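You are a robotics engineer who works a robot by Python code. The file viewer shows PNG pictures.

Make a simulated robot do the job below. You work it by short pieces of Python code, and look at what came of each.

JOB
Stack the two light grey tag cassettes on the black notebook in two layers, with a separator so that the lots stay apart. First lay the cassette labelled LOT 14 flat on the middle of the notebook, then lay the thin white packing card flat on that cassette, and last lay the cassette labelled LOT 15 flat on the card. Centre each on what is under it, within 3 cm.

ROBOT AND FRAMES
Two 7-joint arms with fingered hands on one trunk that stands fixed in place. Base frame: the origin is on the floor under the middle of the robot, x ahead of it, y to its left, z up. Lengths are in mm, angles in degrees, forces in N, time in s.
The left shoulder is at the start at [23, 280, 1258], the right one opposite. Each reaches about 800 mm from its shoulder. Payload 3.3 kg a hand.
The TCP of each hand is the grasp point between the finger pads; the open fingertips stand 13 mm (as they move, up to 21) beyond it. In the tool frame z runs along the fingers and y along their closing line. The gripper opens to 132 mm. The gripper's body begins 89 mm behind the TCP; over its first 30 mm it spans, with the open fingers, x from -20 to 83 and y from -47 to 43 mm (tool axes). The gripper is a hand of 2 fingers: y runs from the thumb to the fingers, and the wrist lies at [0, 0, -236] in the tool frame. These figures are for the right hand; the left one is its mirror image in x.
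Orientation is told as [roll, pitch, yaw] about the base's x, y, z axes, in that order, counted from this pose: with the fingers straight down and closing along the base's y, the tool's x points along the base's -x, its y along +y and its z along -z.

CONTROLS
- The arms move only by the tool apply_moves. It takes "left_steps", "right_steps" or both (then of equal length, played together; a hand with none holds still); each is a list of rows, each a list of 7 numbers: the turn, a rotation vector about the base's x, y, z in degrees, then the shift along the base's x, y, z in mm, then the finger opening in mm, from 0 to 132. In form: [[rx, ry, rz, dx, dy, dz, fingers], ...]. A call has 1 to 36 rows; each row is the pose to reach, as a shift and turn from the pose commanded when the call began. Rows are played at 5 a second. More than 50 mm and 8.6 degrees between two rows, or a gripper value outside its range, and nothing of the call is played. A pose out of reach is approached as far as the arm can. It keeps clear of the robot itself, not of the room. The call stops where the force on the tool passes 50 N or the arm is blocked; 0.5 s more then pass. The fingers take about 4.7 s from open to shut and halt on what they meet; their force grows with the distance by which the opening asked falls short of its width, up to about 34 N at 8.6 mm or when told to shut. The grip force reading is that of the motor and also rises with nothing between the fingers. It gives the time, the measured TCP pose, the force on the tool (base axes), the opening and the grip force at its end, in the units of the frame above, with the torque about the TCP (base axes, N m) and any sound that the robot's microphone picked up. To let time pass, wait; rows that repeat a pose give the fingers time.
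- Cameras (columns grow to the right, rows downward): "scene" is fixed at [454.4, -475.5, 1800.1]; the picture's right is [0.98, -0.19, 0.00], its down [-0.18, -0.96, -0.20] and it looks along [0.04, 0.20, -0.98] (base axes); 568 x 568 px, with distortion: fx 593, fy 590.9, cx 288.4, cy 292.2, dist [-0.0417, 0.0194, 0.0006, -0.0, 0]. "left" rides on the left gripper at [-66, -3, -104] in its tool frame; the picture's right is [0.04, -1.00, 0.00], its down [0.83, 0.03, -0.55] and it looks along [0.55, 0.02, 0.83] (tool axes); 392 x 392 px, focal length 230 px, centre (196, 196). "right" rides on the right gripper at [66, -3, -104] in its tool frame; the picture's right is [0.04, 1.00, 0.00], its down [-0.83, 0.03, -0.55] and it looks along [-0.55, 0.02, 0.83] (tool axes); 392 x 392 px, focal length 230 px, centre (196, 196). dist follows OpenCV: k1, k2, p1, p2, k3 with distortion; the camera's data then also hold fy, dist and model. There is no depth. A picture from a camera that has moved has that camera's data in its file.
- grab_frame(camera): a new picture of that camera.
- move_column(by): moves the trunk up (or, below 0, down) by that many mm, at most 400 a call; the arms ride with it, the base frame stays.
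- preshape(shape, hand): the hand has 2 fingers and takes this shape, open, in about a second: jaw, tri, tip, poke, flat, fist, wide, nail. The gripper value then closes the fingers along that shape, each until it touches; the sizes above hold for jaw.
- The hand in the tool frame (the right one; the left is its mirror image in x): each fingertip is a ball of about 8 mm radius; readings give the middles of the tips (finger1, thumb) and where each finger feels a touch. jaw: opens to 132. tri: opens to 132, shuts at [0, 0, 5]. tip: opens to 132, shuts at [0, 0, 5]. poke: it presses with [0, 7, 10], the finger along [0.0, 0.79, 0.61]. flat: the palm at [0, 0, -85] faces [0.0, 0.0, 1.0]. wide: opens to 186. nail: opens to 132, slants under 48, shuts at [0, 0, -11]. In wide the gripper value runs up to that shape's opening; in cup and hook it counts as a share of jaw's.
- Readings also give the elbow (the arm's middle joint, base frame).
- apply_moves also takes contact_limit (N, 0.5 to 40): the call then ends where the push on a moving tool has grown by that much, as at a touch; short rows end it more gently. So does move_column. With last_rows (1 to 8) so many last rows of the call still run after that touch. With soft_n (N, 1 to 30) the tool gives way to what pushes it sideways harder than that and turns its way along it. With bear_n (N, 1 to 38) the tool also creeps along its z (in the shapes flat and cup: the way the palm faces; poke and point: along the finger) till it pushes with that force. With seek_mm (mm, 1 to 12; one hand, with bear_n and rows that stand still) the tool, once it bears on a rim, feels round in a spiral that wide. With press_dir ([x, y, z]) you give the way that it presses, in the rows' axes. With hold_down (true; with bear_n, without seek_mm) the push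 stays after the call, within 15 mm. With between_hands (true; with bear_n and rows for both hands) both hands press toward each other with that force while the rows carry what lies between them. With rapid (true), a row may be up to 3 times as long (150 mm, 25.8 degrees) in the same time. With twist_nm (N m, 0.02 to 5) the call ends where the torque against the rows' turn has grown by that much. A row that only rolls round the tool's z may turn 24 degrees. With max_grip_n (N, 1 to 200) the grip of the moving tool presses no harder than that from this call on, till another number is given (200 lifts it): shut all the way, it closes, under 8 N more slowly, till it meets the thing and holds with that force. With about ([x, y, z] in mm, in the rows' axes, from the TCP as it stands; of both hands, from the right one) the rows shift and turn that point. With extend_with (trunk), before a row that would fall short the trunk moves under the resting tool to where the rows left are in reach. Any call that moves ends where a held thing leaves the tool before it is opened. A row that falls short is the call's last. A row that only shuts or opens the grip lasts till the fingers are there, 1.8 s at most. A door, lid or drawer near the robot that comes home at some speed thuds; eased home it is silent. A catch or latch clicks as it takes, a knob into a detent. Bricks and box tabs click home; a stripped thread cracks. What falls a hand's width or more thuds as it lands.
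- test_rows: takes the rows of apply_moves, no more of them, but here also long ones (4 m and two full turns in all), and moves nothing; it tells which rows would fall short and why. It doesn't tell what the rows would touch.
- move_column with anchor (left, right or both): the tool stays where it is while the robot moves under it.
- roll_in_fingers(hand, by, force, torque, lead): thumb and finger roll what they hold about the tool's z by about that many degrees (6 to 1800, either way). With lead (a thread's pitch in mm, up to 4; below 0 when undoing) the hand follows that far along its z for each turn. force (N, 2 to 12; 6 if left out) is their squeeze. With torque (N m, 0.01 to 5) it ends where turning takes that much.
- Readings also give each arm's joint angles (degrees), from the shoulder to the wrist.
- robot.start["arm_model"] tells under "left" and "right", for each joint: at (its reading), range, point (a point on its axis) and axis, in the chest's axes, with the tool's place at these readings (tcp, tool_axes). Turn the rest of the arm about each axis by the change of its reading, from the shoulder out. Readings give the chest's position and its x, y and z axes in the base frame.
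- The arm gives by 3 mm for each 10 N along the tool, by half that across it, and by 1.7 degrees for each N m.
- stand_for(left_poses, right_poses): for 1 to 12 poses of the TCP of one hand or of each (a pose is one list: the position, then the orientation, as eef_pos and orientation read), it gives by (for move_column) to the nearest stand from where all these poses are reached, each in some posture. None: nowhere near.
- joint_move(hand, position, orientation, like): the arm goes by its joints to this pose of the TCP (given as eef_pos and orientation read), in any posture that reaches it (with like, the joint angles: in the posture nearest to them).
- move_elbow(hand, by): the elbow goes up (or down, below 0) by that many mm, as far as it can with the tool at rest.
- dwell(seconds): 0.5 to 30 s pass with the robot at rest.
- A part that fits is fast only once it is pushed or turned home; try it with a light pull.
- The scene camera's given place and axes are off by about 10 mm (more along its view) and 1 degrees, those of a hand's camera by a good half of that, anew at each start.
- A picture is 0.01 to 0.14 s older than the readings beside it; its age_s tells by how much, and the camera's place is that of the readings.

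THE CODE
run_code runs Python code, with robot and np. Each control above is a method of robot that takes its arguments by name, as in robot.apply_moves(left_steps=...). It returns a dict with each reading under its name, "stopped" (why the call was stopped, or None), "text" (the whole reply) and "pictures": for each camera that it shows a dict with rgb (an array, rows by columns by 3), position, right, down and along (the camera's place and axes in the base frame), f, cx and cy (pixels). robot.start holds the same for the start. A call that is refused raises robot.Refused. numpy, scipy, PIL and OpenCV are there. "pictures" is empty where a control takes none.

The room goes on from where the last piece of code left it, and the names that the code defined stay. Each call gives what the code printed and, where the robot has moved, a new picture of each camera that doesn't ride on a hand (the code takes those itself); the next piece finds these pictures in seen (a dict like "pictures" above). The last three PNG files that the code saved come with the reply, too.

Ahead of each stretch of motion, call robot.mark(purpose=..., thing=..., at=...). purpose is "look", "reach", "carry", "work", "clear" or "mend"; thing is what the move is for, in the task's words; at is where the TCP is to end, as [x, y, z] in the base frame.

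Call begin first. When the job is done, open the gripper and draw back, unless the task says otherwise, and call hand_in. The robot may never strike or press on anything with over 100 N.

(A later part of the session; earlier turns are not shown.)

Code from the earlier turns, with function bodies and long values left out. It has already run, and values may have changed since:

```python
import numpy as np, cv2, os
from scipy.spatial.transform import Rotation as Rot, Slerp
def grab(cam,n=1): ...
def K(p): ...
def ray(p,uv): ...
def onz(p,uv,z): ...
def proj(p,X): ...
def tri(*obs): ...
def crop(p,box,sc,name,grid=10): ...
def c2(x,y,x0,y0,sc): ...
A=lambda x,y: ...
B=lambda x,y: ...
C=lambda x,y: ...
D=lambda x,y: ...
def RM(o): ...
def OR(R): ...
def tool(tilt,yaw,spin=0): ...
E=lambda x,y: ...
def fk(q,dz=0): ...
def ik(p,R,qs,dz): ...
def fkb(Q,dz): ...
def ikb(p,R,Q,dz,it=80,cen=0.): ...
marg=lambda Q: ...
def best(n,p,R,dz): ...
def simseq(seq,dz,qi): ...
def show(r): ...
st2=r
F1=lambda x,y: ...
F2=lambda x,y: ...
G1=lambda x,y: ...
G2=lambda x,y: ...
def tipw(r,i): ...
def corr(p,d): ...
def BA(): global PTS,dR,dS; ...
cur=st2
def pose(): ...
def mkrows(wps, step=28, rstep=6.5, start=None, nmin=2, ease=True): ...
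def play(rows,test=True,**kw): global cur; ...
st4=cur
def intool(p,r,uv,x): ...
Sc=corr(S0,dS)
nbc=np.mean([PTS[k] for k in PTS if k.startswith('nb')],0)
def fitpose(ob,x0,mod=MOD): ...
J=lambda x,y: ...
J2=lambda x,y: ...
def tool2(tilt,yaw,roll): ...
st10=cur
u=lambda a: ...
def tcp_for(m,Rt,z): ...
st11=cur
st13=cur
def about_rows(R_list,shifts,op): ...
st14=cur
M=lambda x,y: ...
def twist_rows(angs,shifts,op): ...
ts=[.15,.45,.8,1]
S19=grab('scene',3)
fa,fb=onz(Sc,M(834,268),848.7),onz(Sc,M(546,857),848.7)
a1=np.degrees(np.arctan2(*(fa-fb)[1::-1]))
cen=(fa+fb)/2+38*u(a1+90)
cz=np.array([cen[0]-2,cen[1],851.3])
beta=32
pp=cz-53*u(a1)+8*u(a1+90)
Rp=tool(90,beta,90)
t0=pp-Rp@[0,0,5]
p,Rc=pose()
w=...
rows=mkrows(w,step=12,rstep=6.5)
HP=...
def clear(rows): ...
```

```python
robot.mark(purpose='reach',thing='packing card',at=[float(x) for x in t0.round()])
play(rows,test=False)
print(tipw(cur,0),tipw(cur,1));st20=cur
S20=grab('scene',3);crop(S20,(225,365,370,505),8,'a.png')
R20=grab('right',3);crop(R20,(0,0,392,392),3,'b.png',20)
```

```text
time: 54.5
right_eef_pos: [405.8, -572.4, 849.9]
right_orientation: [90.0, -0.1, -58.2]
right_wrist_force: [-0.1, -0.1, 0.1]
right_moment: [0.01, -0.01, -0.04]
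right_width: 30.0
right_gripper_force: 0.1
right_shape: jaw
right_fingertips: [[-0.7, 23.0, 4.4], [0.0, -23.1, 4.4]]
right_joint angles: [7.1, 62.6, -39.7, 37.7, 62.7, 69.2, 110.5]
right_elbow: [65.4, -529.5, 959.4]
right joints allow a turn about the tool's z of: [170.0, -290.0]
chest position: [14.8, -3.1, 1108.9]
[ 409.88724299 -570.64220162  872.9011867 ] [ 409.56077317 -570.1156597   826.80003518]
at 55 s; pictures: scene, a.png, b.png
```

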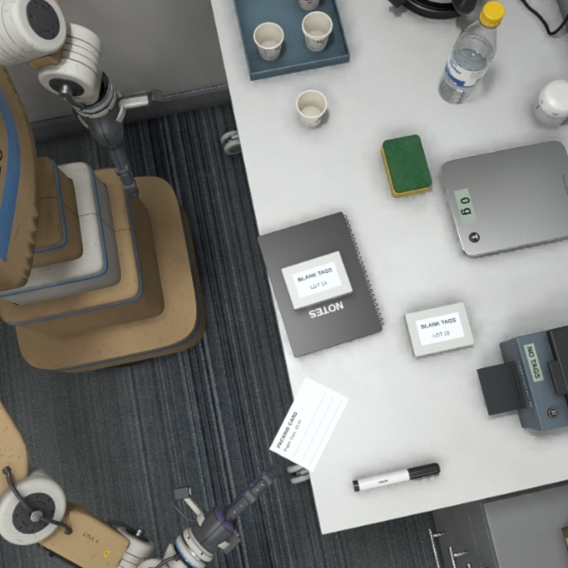

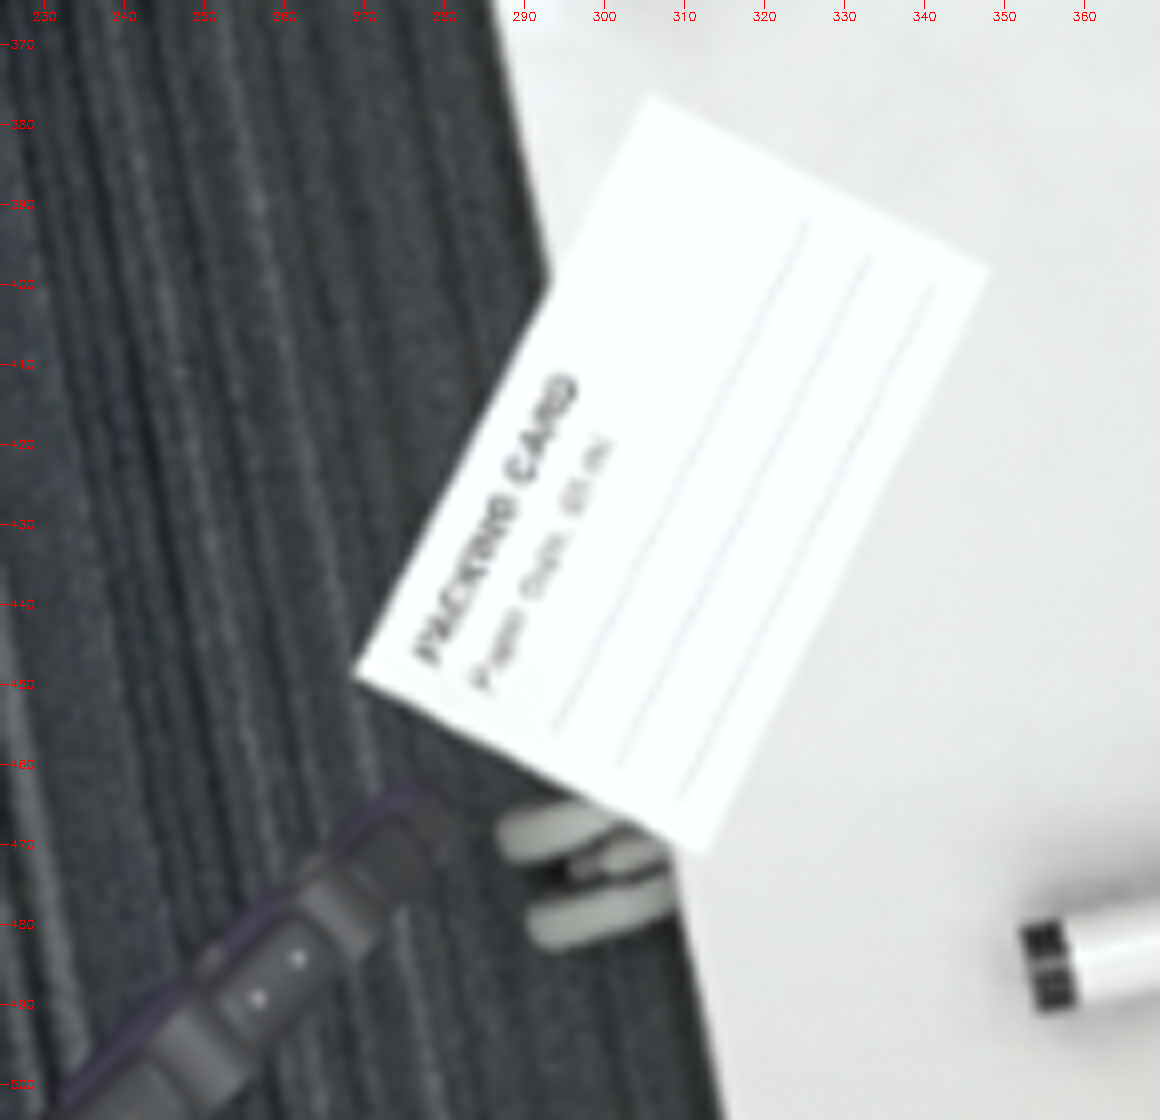

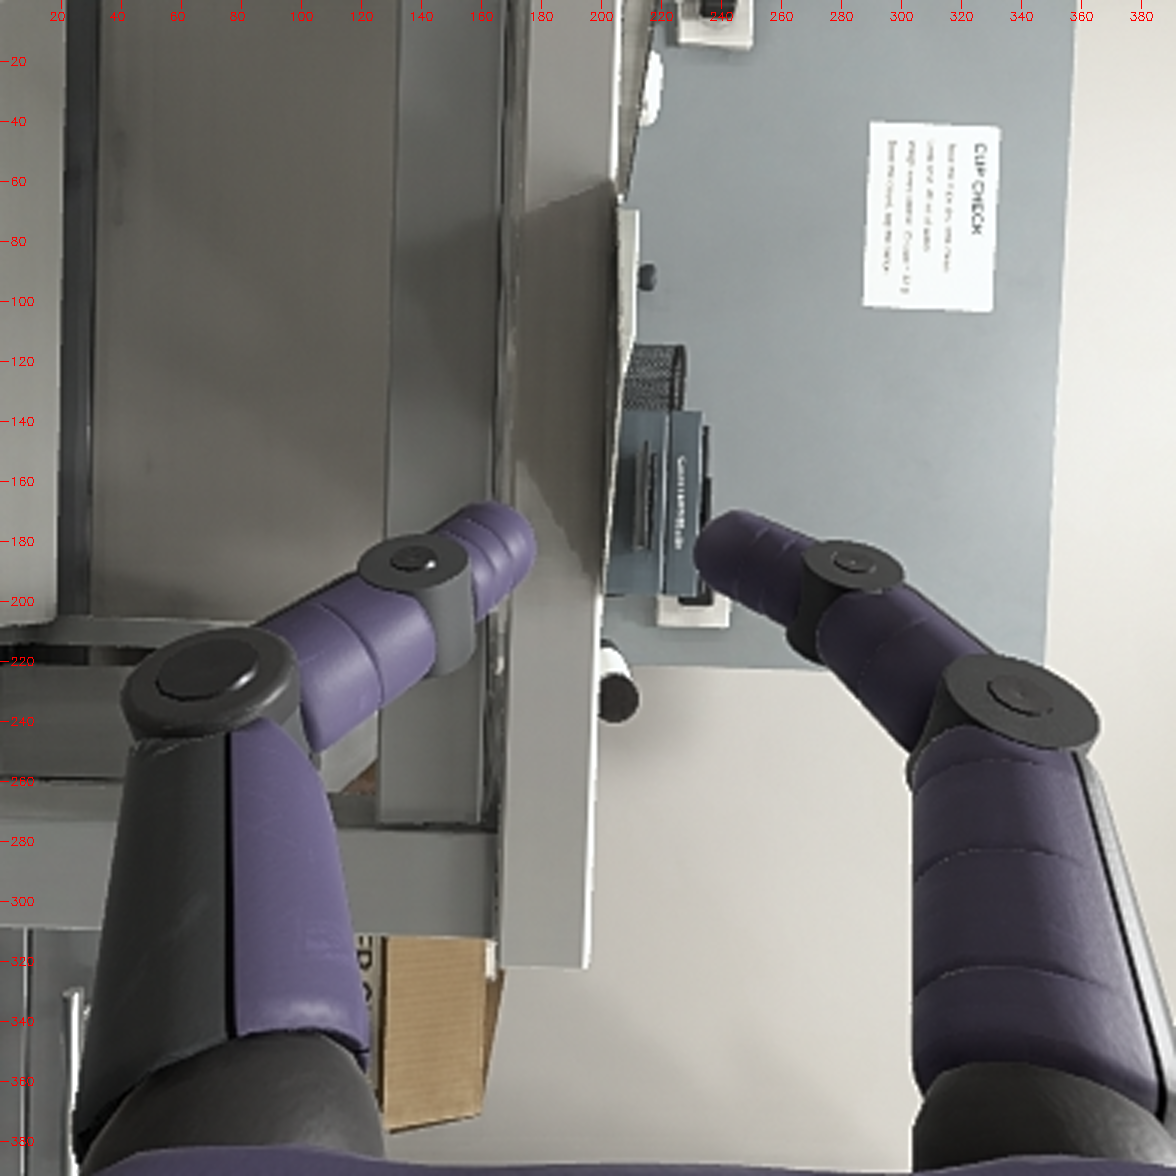

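```python
N=lambda x,y:c2(x,y,225,365,8)
cc=np.array([onz(Sc,uv,848.7) for uv in (N(648,93),N(993,268),N(705,857),N(353,676))]);print(cc.round(1),cc.mean(0))
ts_=onz(Sc,N(402,828),870.5);print('tip seen',ts_)
tgt=cc.mean(0)-52.5*u(a1)+8*u(a1+90);d=tgt-ts_;d[2]=0.7;print(tgt,d)
assert np.linalg.norm(d-36*u(32))<7
play([[0,0,0]+[float(x) for x in d*t]+[16] for t in (.15,.4,.7,.92,1)],test=False)
S21=grab('scene',3);crop(S21,(225,365,370,505),8,'a.png')
R21=grab('right',3);crop(R21,(120,60,290,260),6,'b.png',20)
```

```text
[[ 490.2 -439.3  848.7]
 [ 550.4 -487.1  848.7]
 [ 470.5 -586.7  848.7]
 [ 410.1 -539.   848.7]] [ 480.27491506 -513.02638326  848.7       ]
tip seen [ 414.35619308 -567.2574516   870.5       ]
[ 441.17714748 -548.96542291  848.7       ] [26.8209544  18.29202869  0.7       ]
time: 56.6
right_eef_pos: [432.7, -554.8, 850.7]
right_orientation: [89.9, -0.1, -58.1]
right_wrist_force: [-0.3, -0.1, 0.2]
right_moment: [-0.04, 0.03, -0.01]
right_width: 16.1
right_gripper_force: 0.2
right_shape: jaw
right_fingertips: [[0.3, 15.9, 5.9], [-0.2, -17.7, 5.1]]
right_joint angles: [12.4, 65.7, -52.0, 44.2, 61.4, 59.2, 107.0]
right_elbow: [71.4, -534.7, 974.7]
right joints allow a turn about the tool's z of: [170.0, -300.0]
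chest position: [14.9, -3.1, 1108.9]
at 57 s; pictures: scene, a.png, b.png
```

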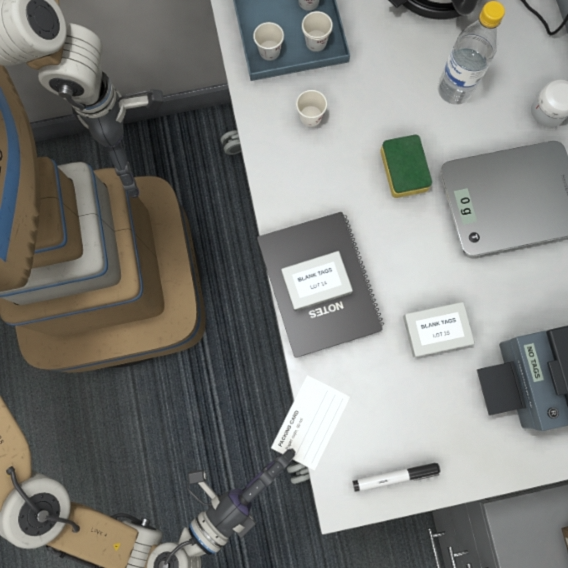

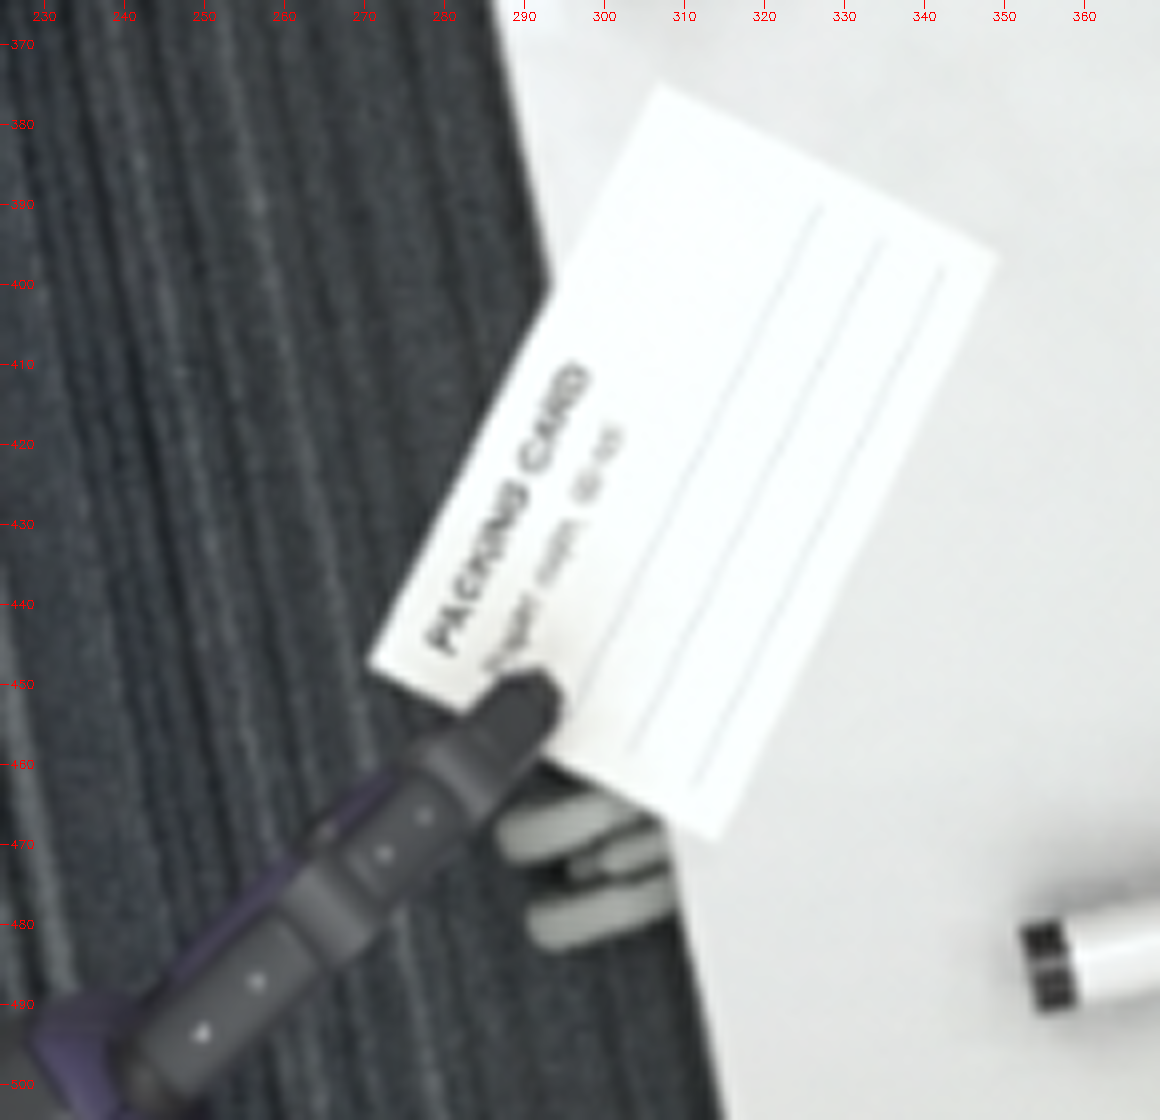

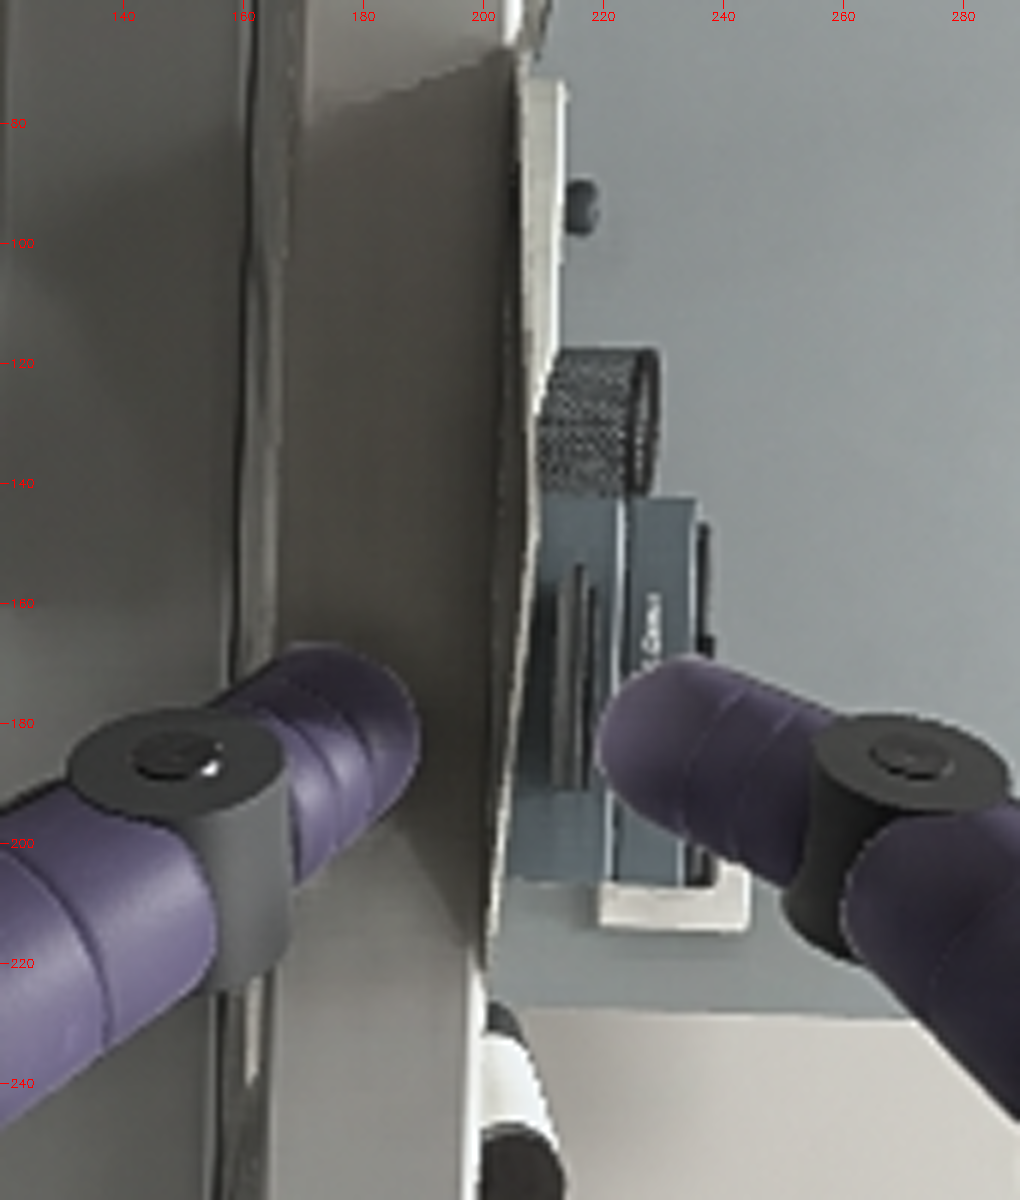

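```python
d=3.5*u(a1)
play([[0,0,0,float(d[0]),float(d[1]),0.3,16]]+[[0,0,0,float(d[0]),float(d[1]),0.3,0]]*5,test=False,max_grip_n=7)
S22=grab('scene',3);crop(S22,(225,365,370,505),8,'a.png')
R22=grab('right',3);crop(R22,(120,60,290,260),6,'b.png',20)
```

```text
time: 58.3
right_eef_pos: [433.2, -551.7, 850.7]
right_orientation: [89.9, -0.2, -58.1]
right_wrist_force: [1.3, -0.4, 0.3]
right_mean force: [-0.38, 0.06, 0.02]
right_moment: [-0.03, -0.03, -0.01]
right_width: 0.0
right_gripper_force: 6.8
right_shape: jaw
right_fingertips: [[0.1, 5.1, 4.8], [-0.2, -6.5, 3.3]]
right_touch: [[0.3, -0.4, 3.6], [0.5, -1.3, 4.4]]
right_joint angles: [12.8, 66.3, -53.1, 45.3, 61.3, 58.0, 106.5]
right_elbow: [70.4, -538.3, 975.0]
right joints allow a turn about the tool's z of: [180.0, -300.0]
chest position: [14.9, -3.1, 1108.9]
at 58 s; pictures: scene, a.png, b.png
```

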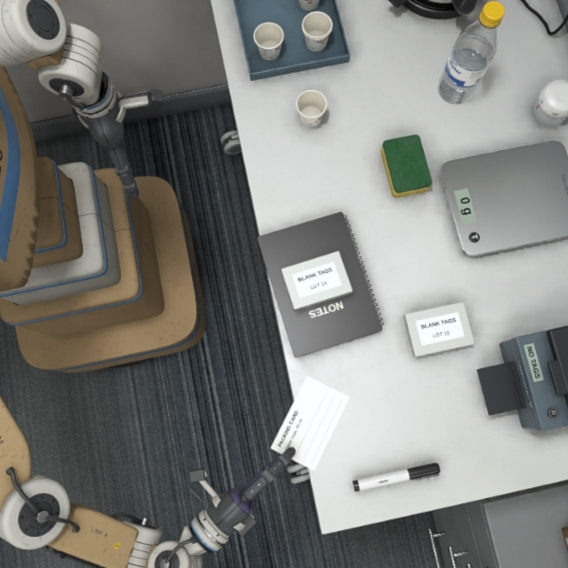

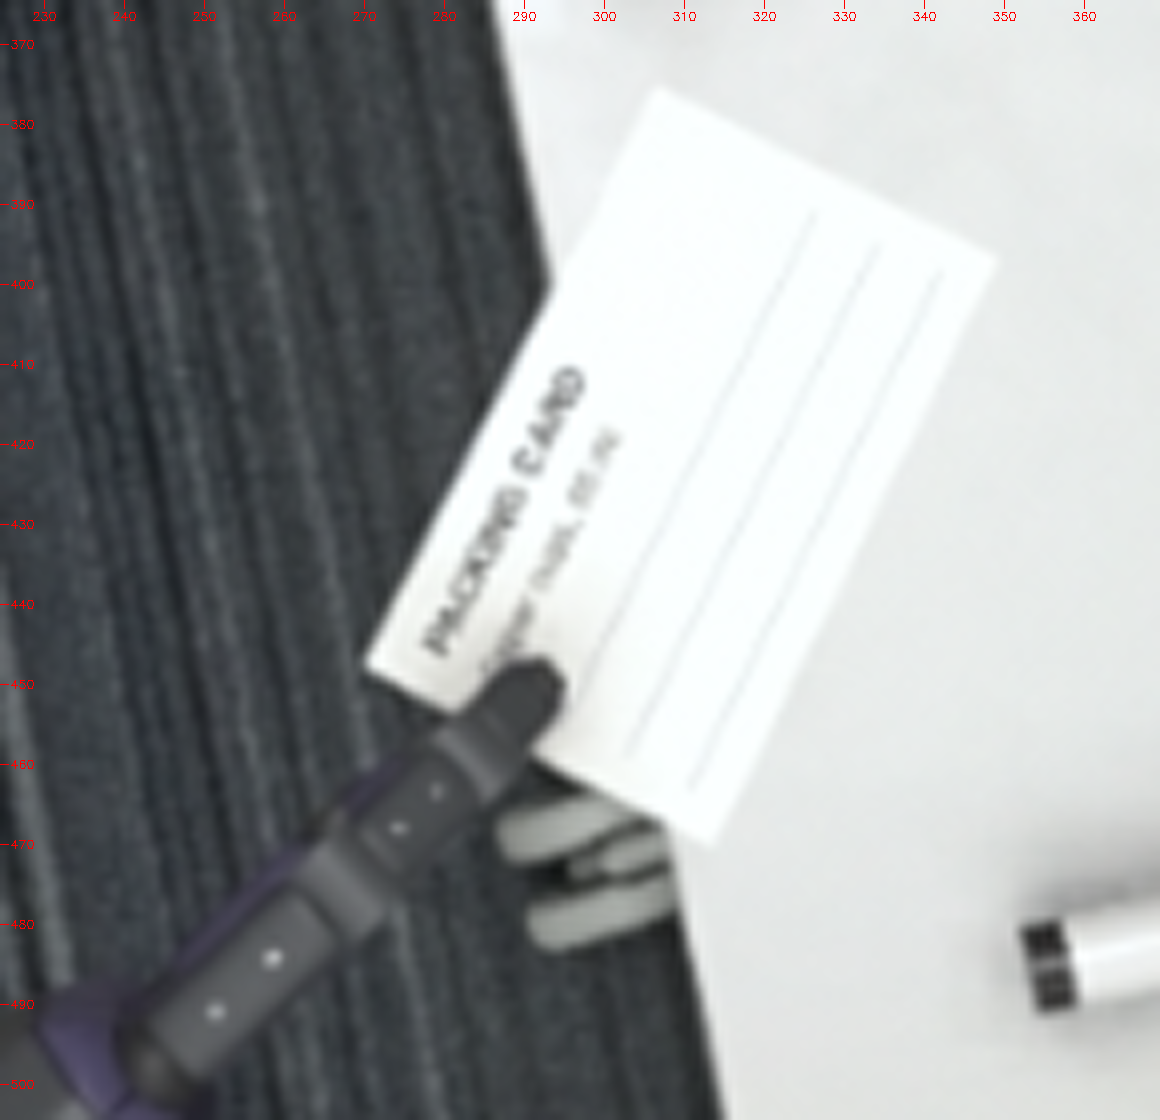

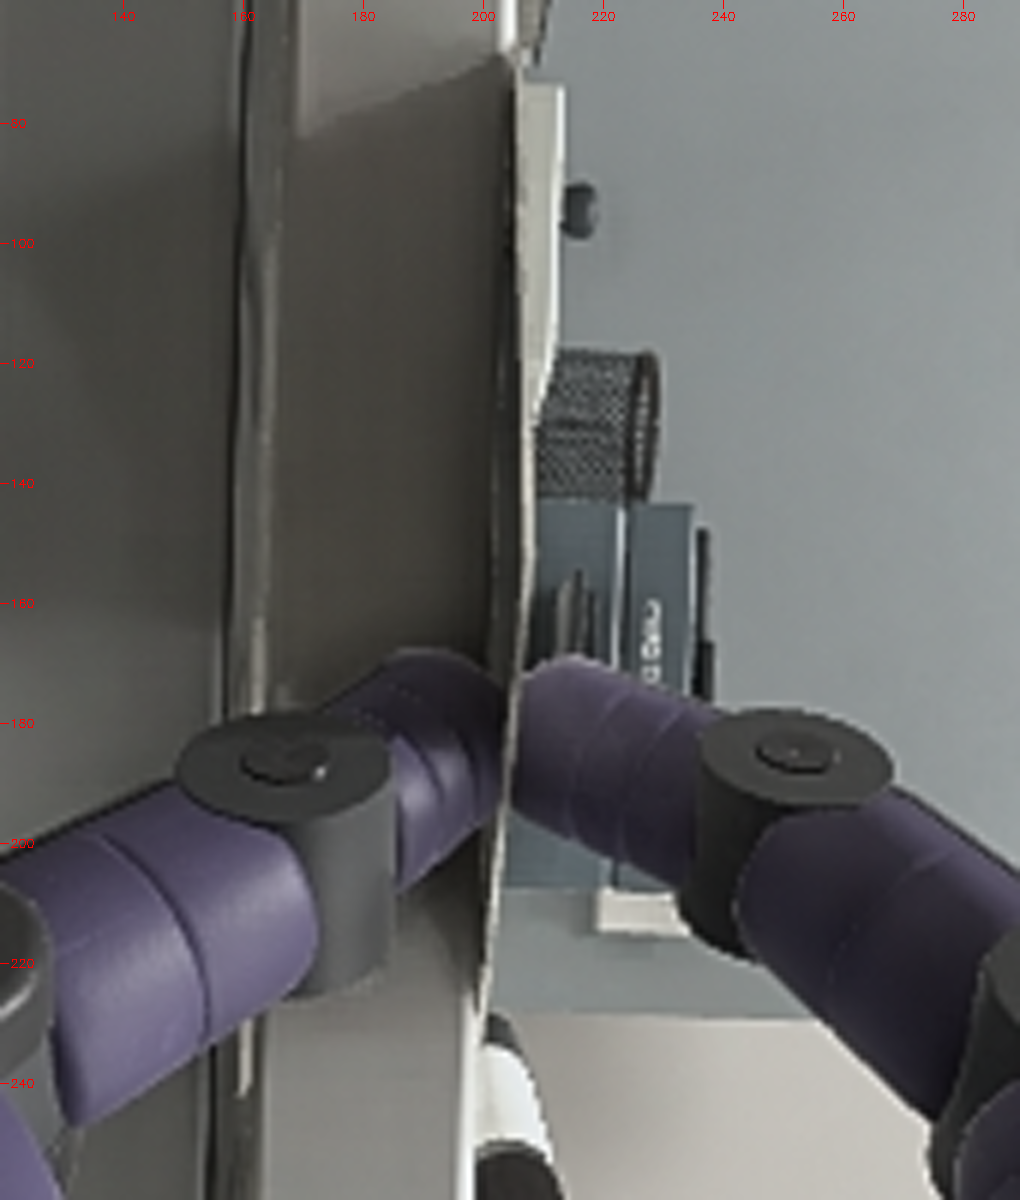

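```python
st22=cur
robot.mark(purpose='carry',thing='packing card',at=[476,-290,884])
play([[0,0,0,0,0,z,0] for z in (3,8,14,19,22)],test=False)
S23=grab('scene',3);crop(S23,(225,365,370,505),8,'a.png')
R23=grab('right',3);crop(R23,(120,20,290,260),5,'b.png',20);st23=cur
crop(S23,(255,230,375,335),8,'c.png')
```

```text
time: 59.6
right_eef_pos: [434.5, -551.1, 874.7]
right_orientation: [89.9, -0.1, -58.1]
right_wrist_force: [0.9, 0.2, 0.1]
right_moment: [-0.04, 0.01, 0.01]
right_width: 0.0
right_gripper_force: 7.2
right_shape: jaw
right_fingertips: [[0.1, 5.1, 4.8], [-0.2, -6.5, 3.3]]
right_touch: [[-0.6, 0.4, 3.9], [-0.5, -0.5, 3.7]]
right_joint angles: [11.9, 72.6, -56.2, 53.3, 62.2, 52.3, 106.7]
right_elbow: [64.3, -551.8, 1002.3]
right joints allow a turn about the tool's z of: [170.0, -300.0]
chest position: [14.8, -3.1, 1108.9]
at 60 s; pictures: scene, a.png, b.png, c.png
```

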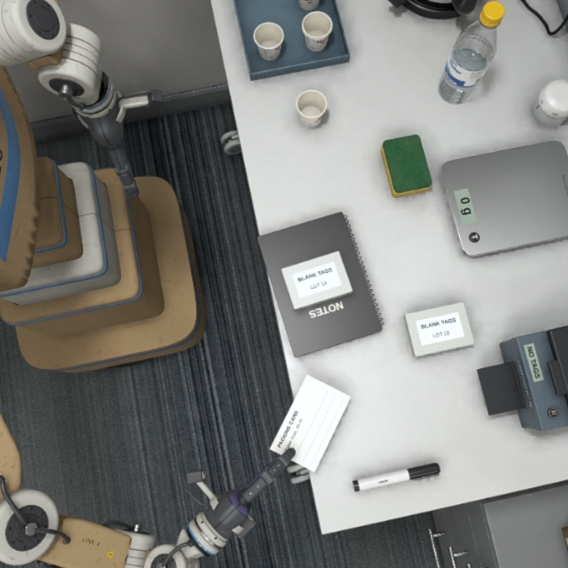

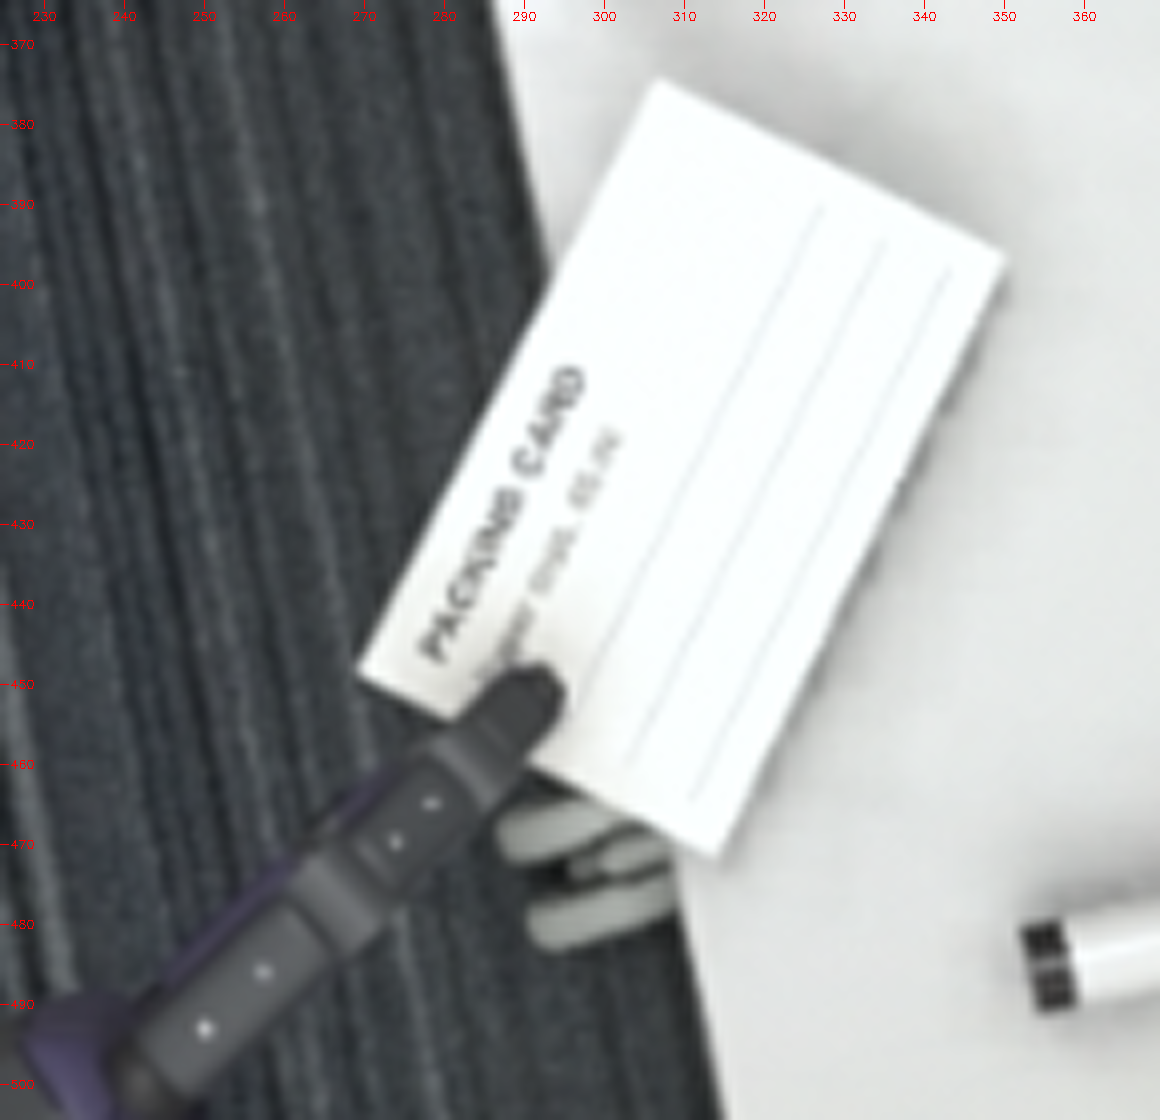

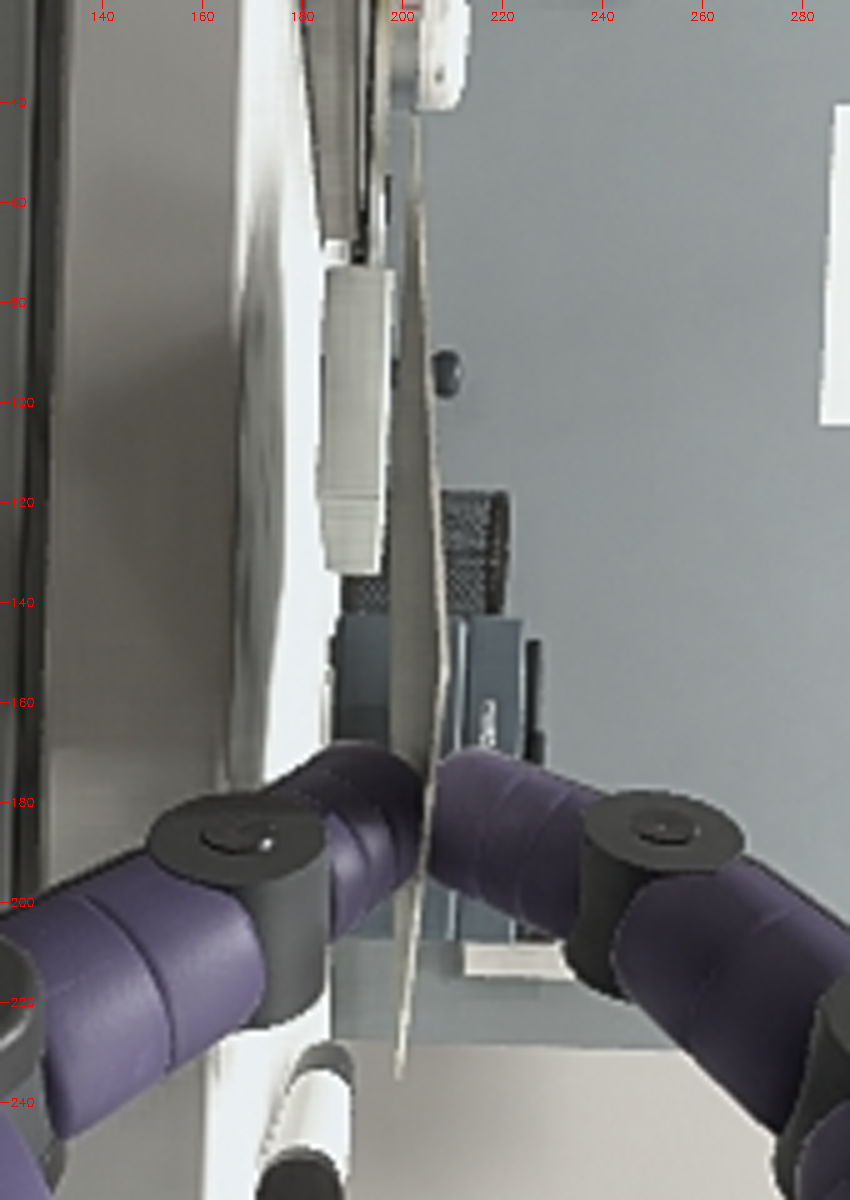

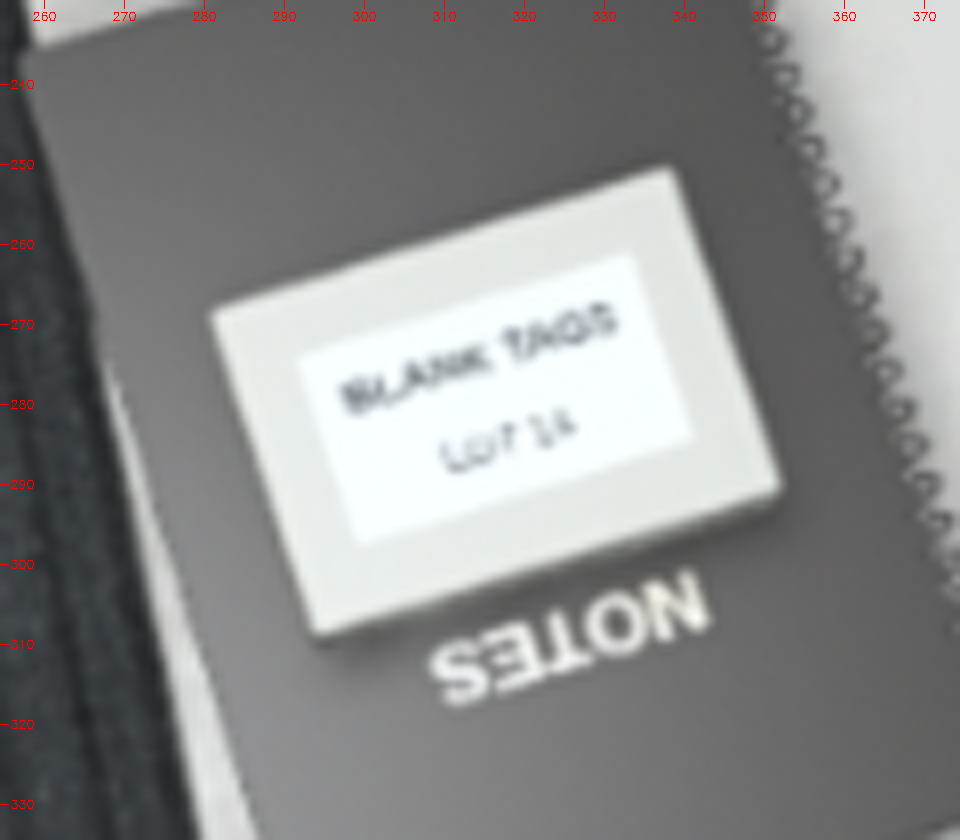

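```python
O=lambda x,y:c2(x,y,255,230,8)
k14=np.array([onz(Sc,O(*uv),879.5) for uv in ((209,313),(671,163),(784,488),(316,638))]);c14=k14.mean(0)
e_=k14[1]+k14[2]-k14[0]-k14[3];a14=np.degrees(np.arctan2(e_[1],e_[0]));print(k14.round(1),c14,a14,'off nb',c14-nbc)
cc=np.array([onz(Sc,uv,z) for uv,z in ((N(657,75),869),(N(1008,257),869),(N(716,861),872),(N(354,673),872))])
e_=cc[0]+cc[1]-cc[2]-cc[3];ac=np.degrees(np.arctan2(e_[1],e_[0]));p,Rc=pose()
bt=np.degrees(np.arctan2(Rc[1,2],Rc[0,2]));print(cc.mean(0),ac,bt)
rel=cc.mean(0)-p;rel=np.array([rel@u(ac),rel@u(ac+90)]);print('card centre from TCP',rel)
ts_=onz(Sc,N(524,702),879);print('tip from centre',(ts_-cc.mean(0))@u(ac),(ts_-cc.mean(0))@u(ac+90))
print('knuckle',intool(R22,st22,c2(285,765,120,60,6),9.5),intool(R22,st22,c2(176,768,120,60,6),9))
byaw=a14-(ac-bt);Rl=tool(90,byaw,90)
lay=c14-(rel[0]+7)*u(a14)-rel[1]*u(a14+90);lay[2]=885;print(lay,byaw)
rows=mkrows([([440,-520,900],tool(90,bt-5,90),0),([462,-380,912],tool(90,byaw+12,90),0),(lay+[-2,-4,22],Rl,0),(lay+[0,0,14],Rl,0)],step=18,rstep=4)
print(len(rows),robot.test_rows(right_steps=rows)['text'])
```

```text
[[ 484.8 -264.8  879.5]
 [ 582.6 -252.6  879.5]
 [ 590.1 -322.6  879.5]
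 [ 492.4 -333.9  879.5]] [ 537.47856051 -293.4603738   879.5       ] 6.837413332720794 off nb [-5.12323668  1.19309321 21.210315  ]
[ 481.37964453 -511.19633159  870.5       ] 51.27323928694286 31.89982546698619
card centre from TCP [ 60.4586182  -11.60858776]
tip from centre -53.790681262289425 7.6194120923890365
knuckle [  9.5 -14.7 -18.2] [  9.  -22.7 -18.4]
[ 469.11767986 -289.96545259  885.        ] -12.536000487235878
20 every row is in reach
right fingertips at the last pose, as now bent (base frame): [[473.0, -291.0, 904.0], [473.0, -291.0, 891.0]]
at 60 s; pictures: scene
```

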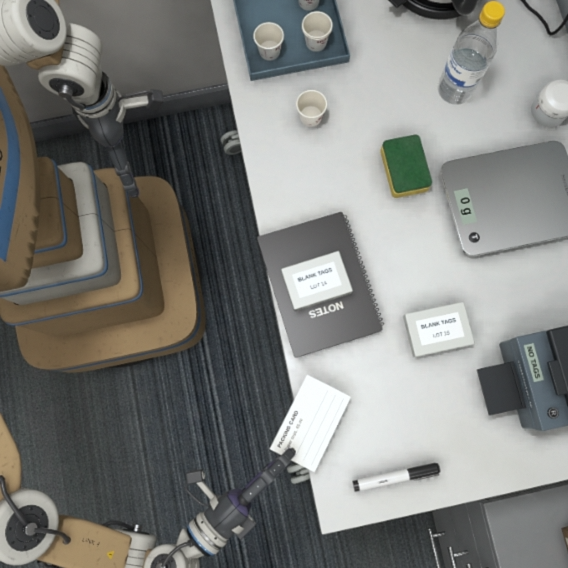

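```python
robot.mark(purpose='carry',thing='packing card',at=[float(x) for x in lay.round()])
play(rows,test=False);st24=cur
S24=grab('scene',3);crop(S24,(235,220,375,335),8,'a.png')
R24=grab('right',3);crop(R24,(100,20,290,280),5,'b.png',20)
```

```text
time: 64.1
right_eef_pos: [468.4, -288.3, 896.8]
right_orientation: [89.9, -0.1, -102.7]
right_wrist_force: [0.1, 0.6, -0.6]
right_moment: [-0.01, -0.02, 0.01]
right_width: 0.0
right_gripper_force: 6.9
right_shape: jaw
right_fingertips: [[0.1, 5.1, 4.8], [-0.2, -6.5, 3.3]]
right_touch: [[-0.3, -0.3, 4.1], [0.3, -0.7, 4.2]]
right_joint angles: [5.5, 23.5, -49.8, 126.7, 69.9, -22.7, -12.0]
right_elbow: [60.5, -377.5, 834.3]
right joints allow a turn about the tool's z of: [180.0, -160.0]
the left upper arm leant on something, up to 24 N
chest position: [15.2, -1.7, 1108.8]
at 64 s; pictures: scene, a.png, b.png
```

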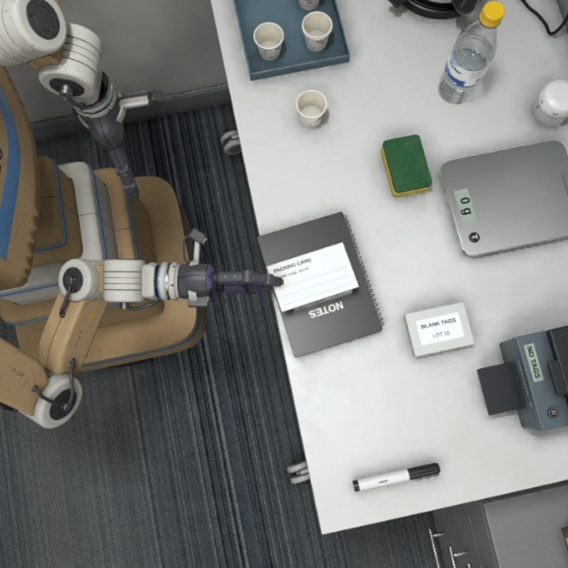

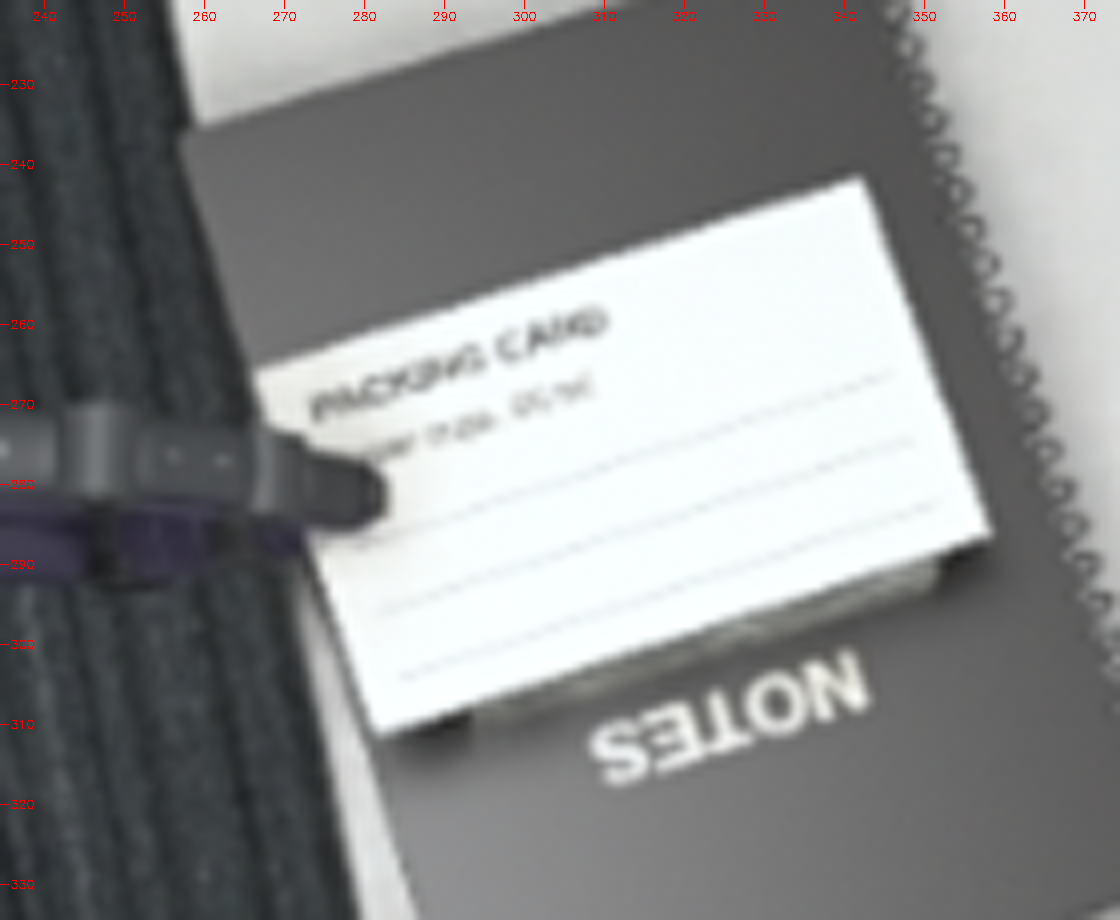

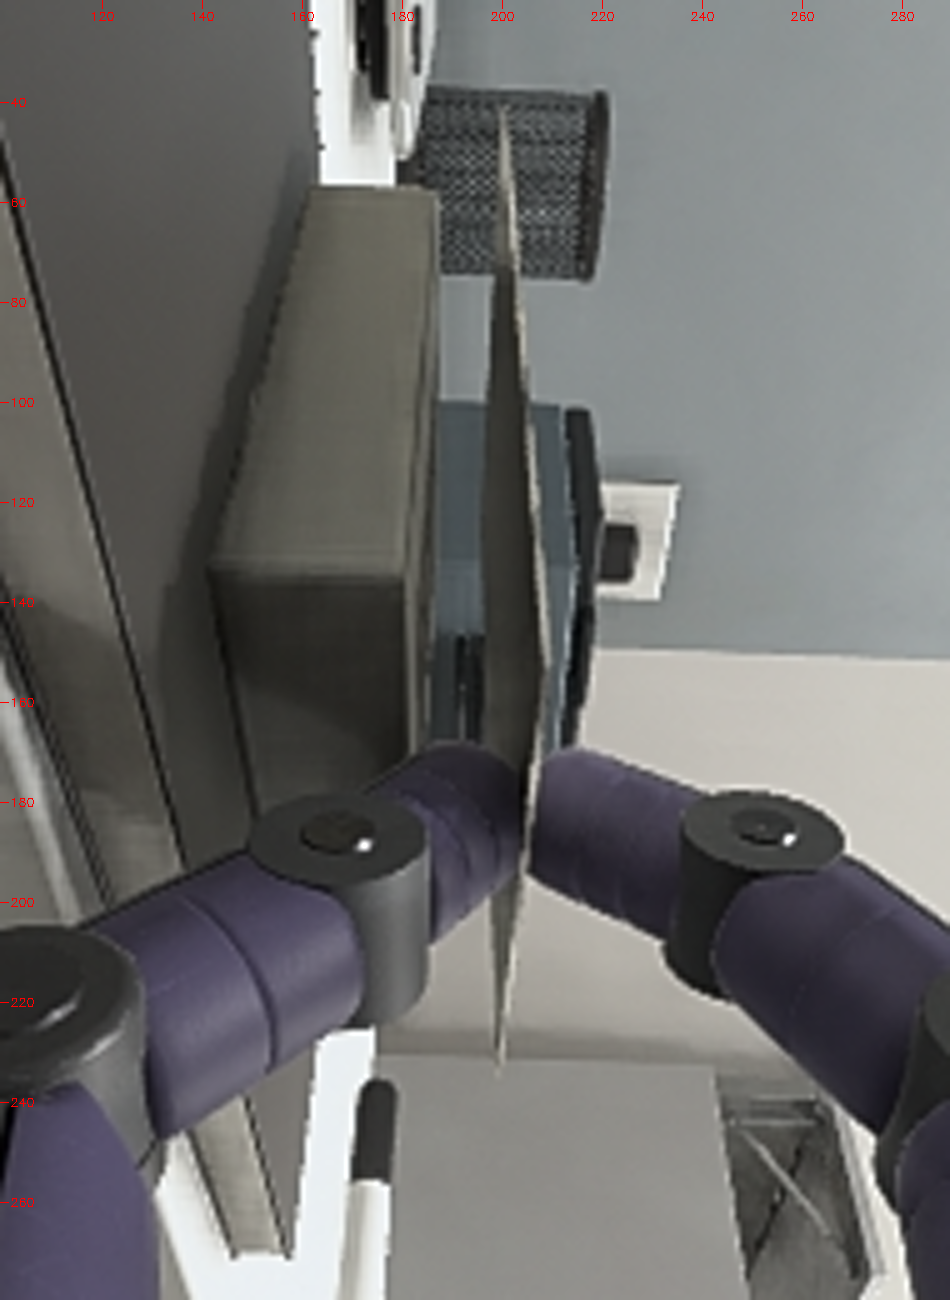

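```python
print(st24['text'])
for s_ in (st2,st4,st10,st11,st13,st14,st20,st22,st23,st24):
    print(s_['time'],s_['left_joint angles'],s_['left_elbow'],s_['left_eef_pos'],s_['chest position'],s_['chest axes'][0],[l for l in s_['text'].split('\n') if 'leant' in l])
crop(S24,(0,0,220,260),5,'a.png',20);crop(S23,(0,0,220,260),5,'b.png',20)
Lp=grab('left');crop(Lp,(0,0,392,392),2,'c.png',0)
```

```text
time: 64.1
left_eef_pos: [281.6, -33.0, 939.9]
left_orientation: [0.1, 0.2, 0.0]
left_wrist_force: [-0.2, -0.3, 0.0]
left_moment: [-0.02, 0.0, 0.01]
left_width: 131.8
left_gripper_force: 0.0
left_shape: jaw
left_fingertips: [[-0.9, 74.0, 5.1], [0.1, -74.5, 4.6]]
left_joint angles: [123.1, -15.2, -88.3, 89.4, -83.5, 28.8, -73.4]
left_elbow: [269.7, 174.6, 1247.9]
right_eef_pos: [468.4, -288.3, 896.8]
right_orientation: [89.9, -0.1, -102.7]
right_wrist_force: [0.1, 0.6, -0.6]
right_moment: [-0.01, -0.02, 0.01]
right_width: 0.0
right_gripper_force: 6.9
right_shape: jaw
right_fingertips: [[0.1, 5.1, 4.8], [-0.2, -6.5, 3.3]]
right_touch: [[-0.3, -0.3, 4.1], [0.3, -0.7, 4.2]]
right_joint angles: [5.5, 23.5, -49.8, 126.7, 69.9, -22.7, -12.0]
right_elbow: [60.5, -377.5, 834.3]
right joints allow a turn about the tool's z of: [180.0, -160.0]
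the left upper arm leant on something, up to 24 N
trunk travel left (down, up): [-391.0, 369.0]
chest position: [15.2, -1.7, 1108.8]
chest axes: [[0.9983, 0.0001, -0.0589], [0.0, 1.0, 0.0014], [0.0589, -0.0014, 0.9983]]
6.9 [123.5, -14.8, -87.8, 89.8, -83.8, 29.0, -73.1] [267.1, 175.3, 1244.5] [282.0, -31.7, 940.2] [16.1, -2.3, 1105.9] [0.9982, 0.0001, -0.0606] []
11.8 [123.5, -14.9, -87.8, 89.9, -83.8, 29.0, -73.1] [266.7, 177.4, 1246.5] [281.7, -33.2, 940.1] [16.6, -1.7, 1105.9] [0.9981, 0.0001, -0.0612] []
27.4 [123.0, -15.1, -88.2, 89.8, -83.5, 28.6, -73.0] [270.5, 177.5, 1244.3] [281.5, -33.2, 940.0] [15.7, -1.9, 1108.8] [0.9982, 0.0001, -0.0595] []
32.4 [122.7, -14.8, -88.3, 90.1, -83.4, 28.4, -73.0] [270.8, 181.5, 1244.6] [281.6, -33.2, 940.1] [16.3, -4.5, 1111.1] [0.9983, 0.0002, -0.0584] []
36.9 [122.8, -15.0, -88.4, 89.8, -83.4, 28.5, -73.2] [270.7, 178.9, 1246.1] [281.5, -33.1, 940.1] [14.8, -3.0, 1111.3] [0.9983, 0.0001, -0.0582] []
39.1 [122.8, -15.0, -88.3, 89.8, -83.4, 28.5, -73.1] [270.1, 178.3, 1245.5] [281.5, -33.1, 940.1] [15.1, -2.7, 1111.3] [0.9983, 0.0001, -0.0584] []
54.5 [122.9, -14.8, -88.2, 89.9, -83.5, 28.6, -73.2] [268.9, 174.5, 1245.1] [281.6, -33.2, 940.1] [14.8, -3.1, 1108.9] [0.9983, 0.0001, -0.0587] []
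58.3 [122.9, -14.8, -88.2, 89.9, -83.5, 28.6, -73.2] [267.0, 176.5, 1244.9] [281.6, -33.2, 940.1] [14.9, -3.1, 1108.9] [0.9983, 0.0002, -0.0587] []
59.6 [122.9, -14.8, -88.2, 89.9, -83.5, 28.6, -73.2] [267.0, 176.5, 1244.9] [281.6, -33.2, 940.1] [14.8, -3.1, 1108.9] [0.9983, 0.0002, -0.0586] []
64.1 [123.1, -15.2, -88.3, 89.4, -83.5, 28.8, -73.4] [269.7, 174.6, 1247.9] [281.6, -33.0, 939.9] [15.2, -1.7, 1108.8] [0.9983, 0.0001, -0.0589] ['the left upper arm leant on something, up to 24 N']
at 64 s; pictures: a.png, b.png, c.png
```

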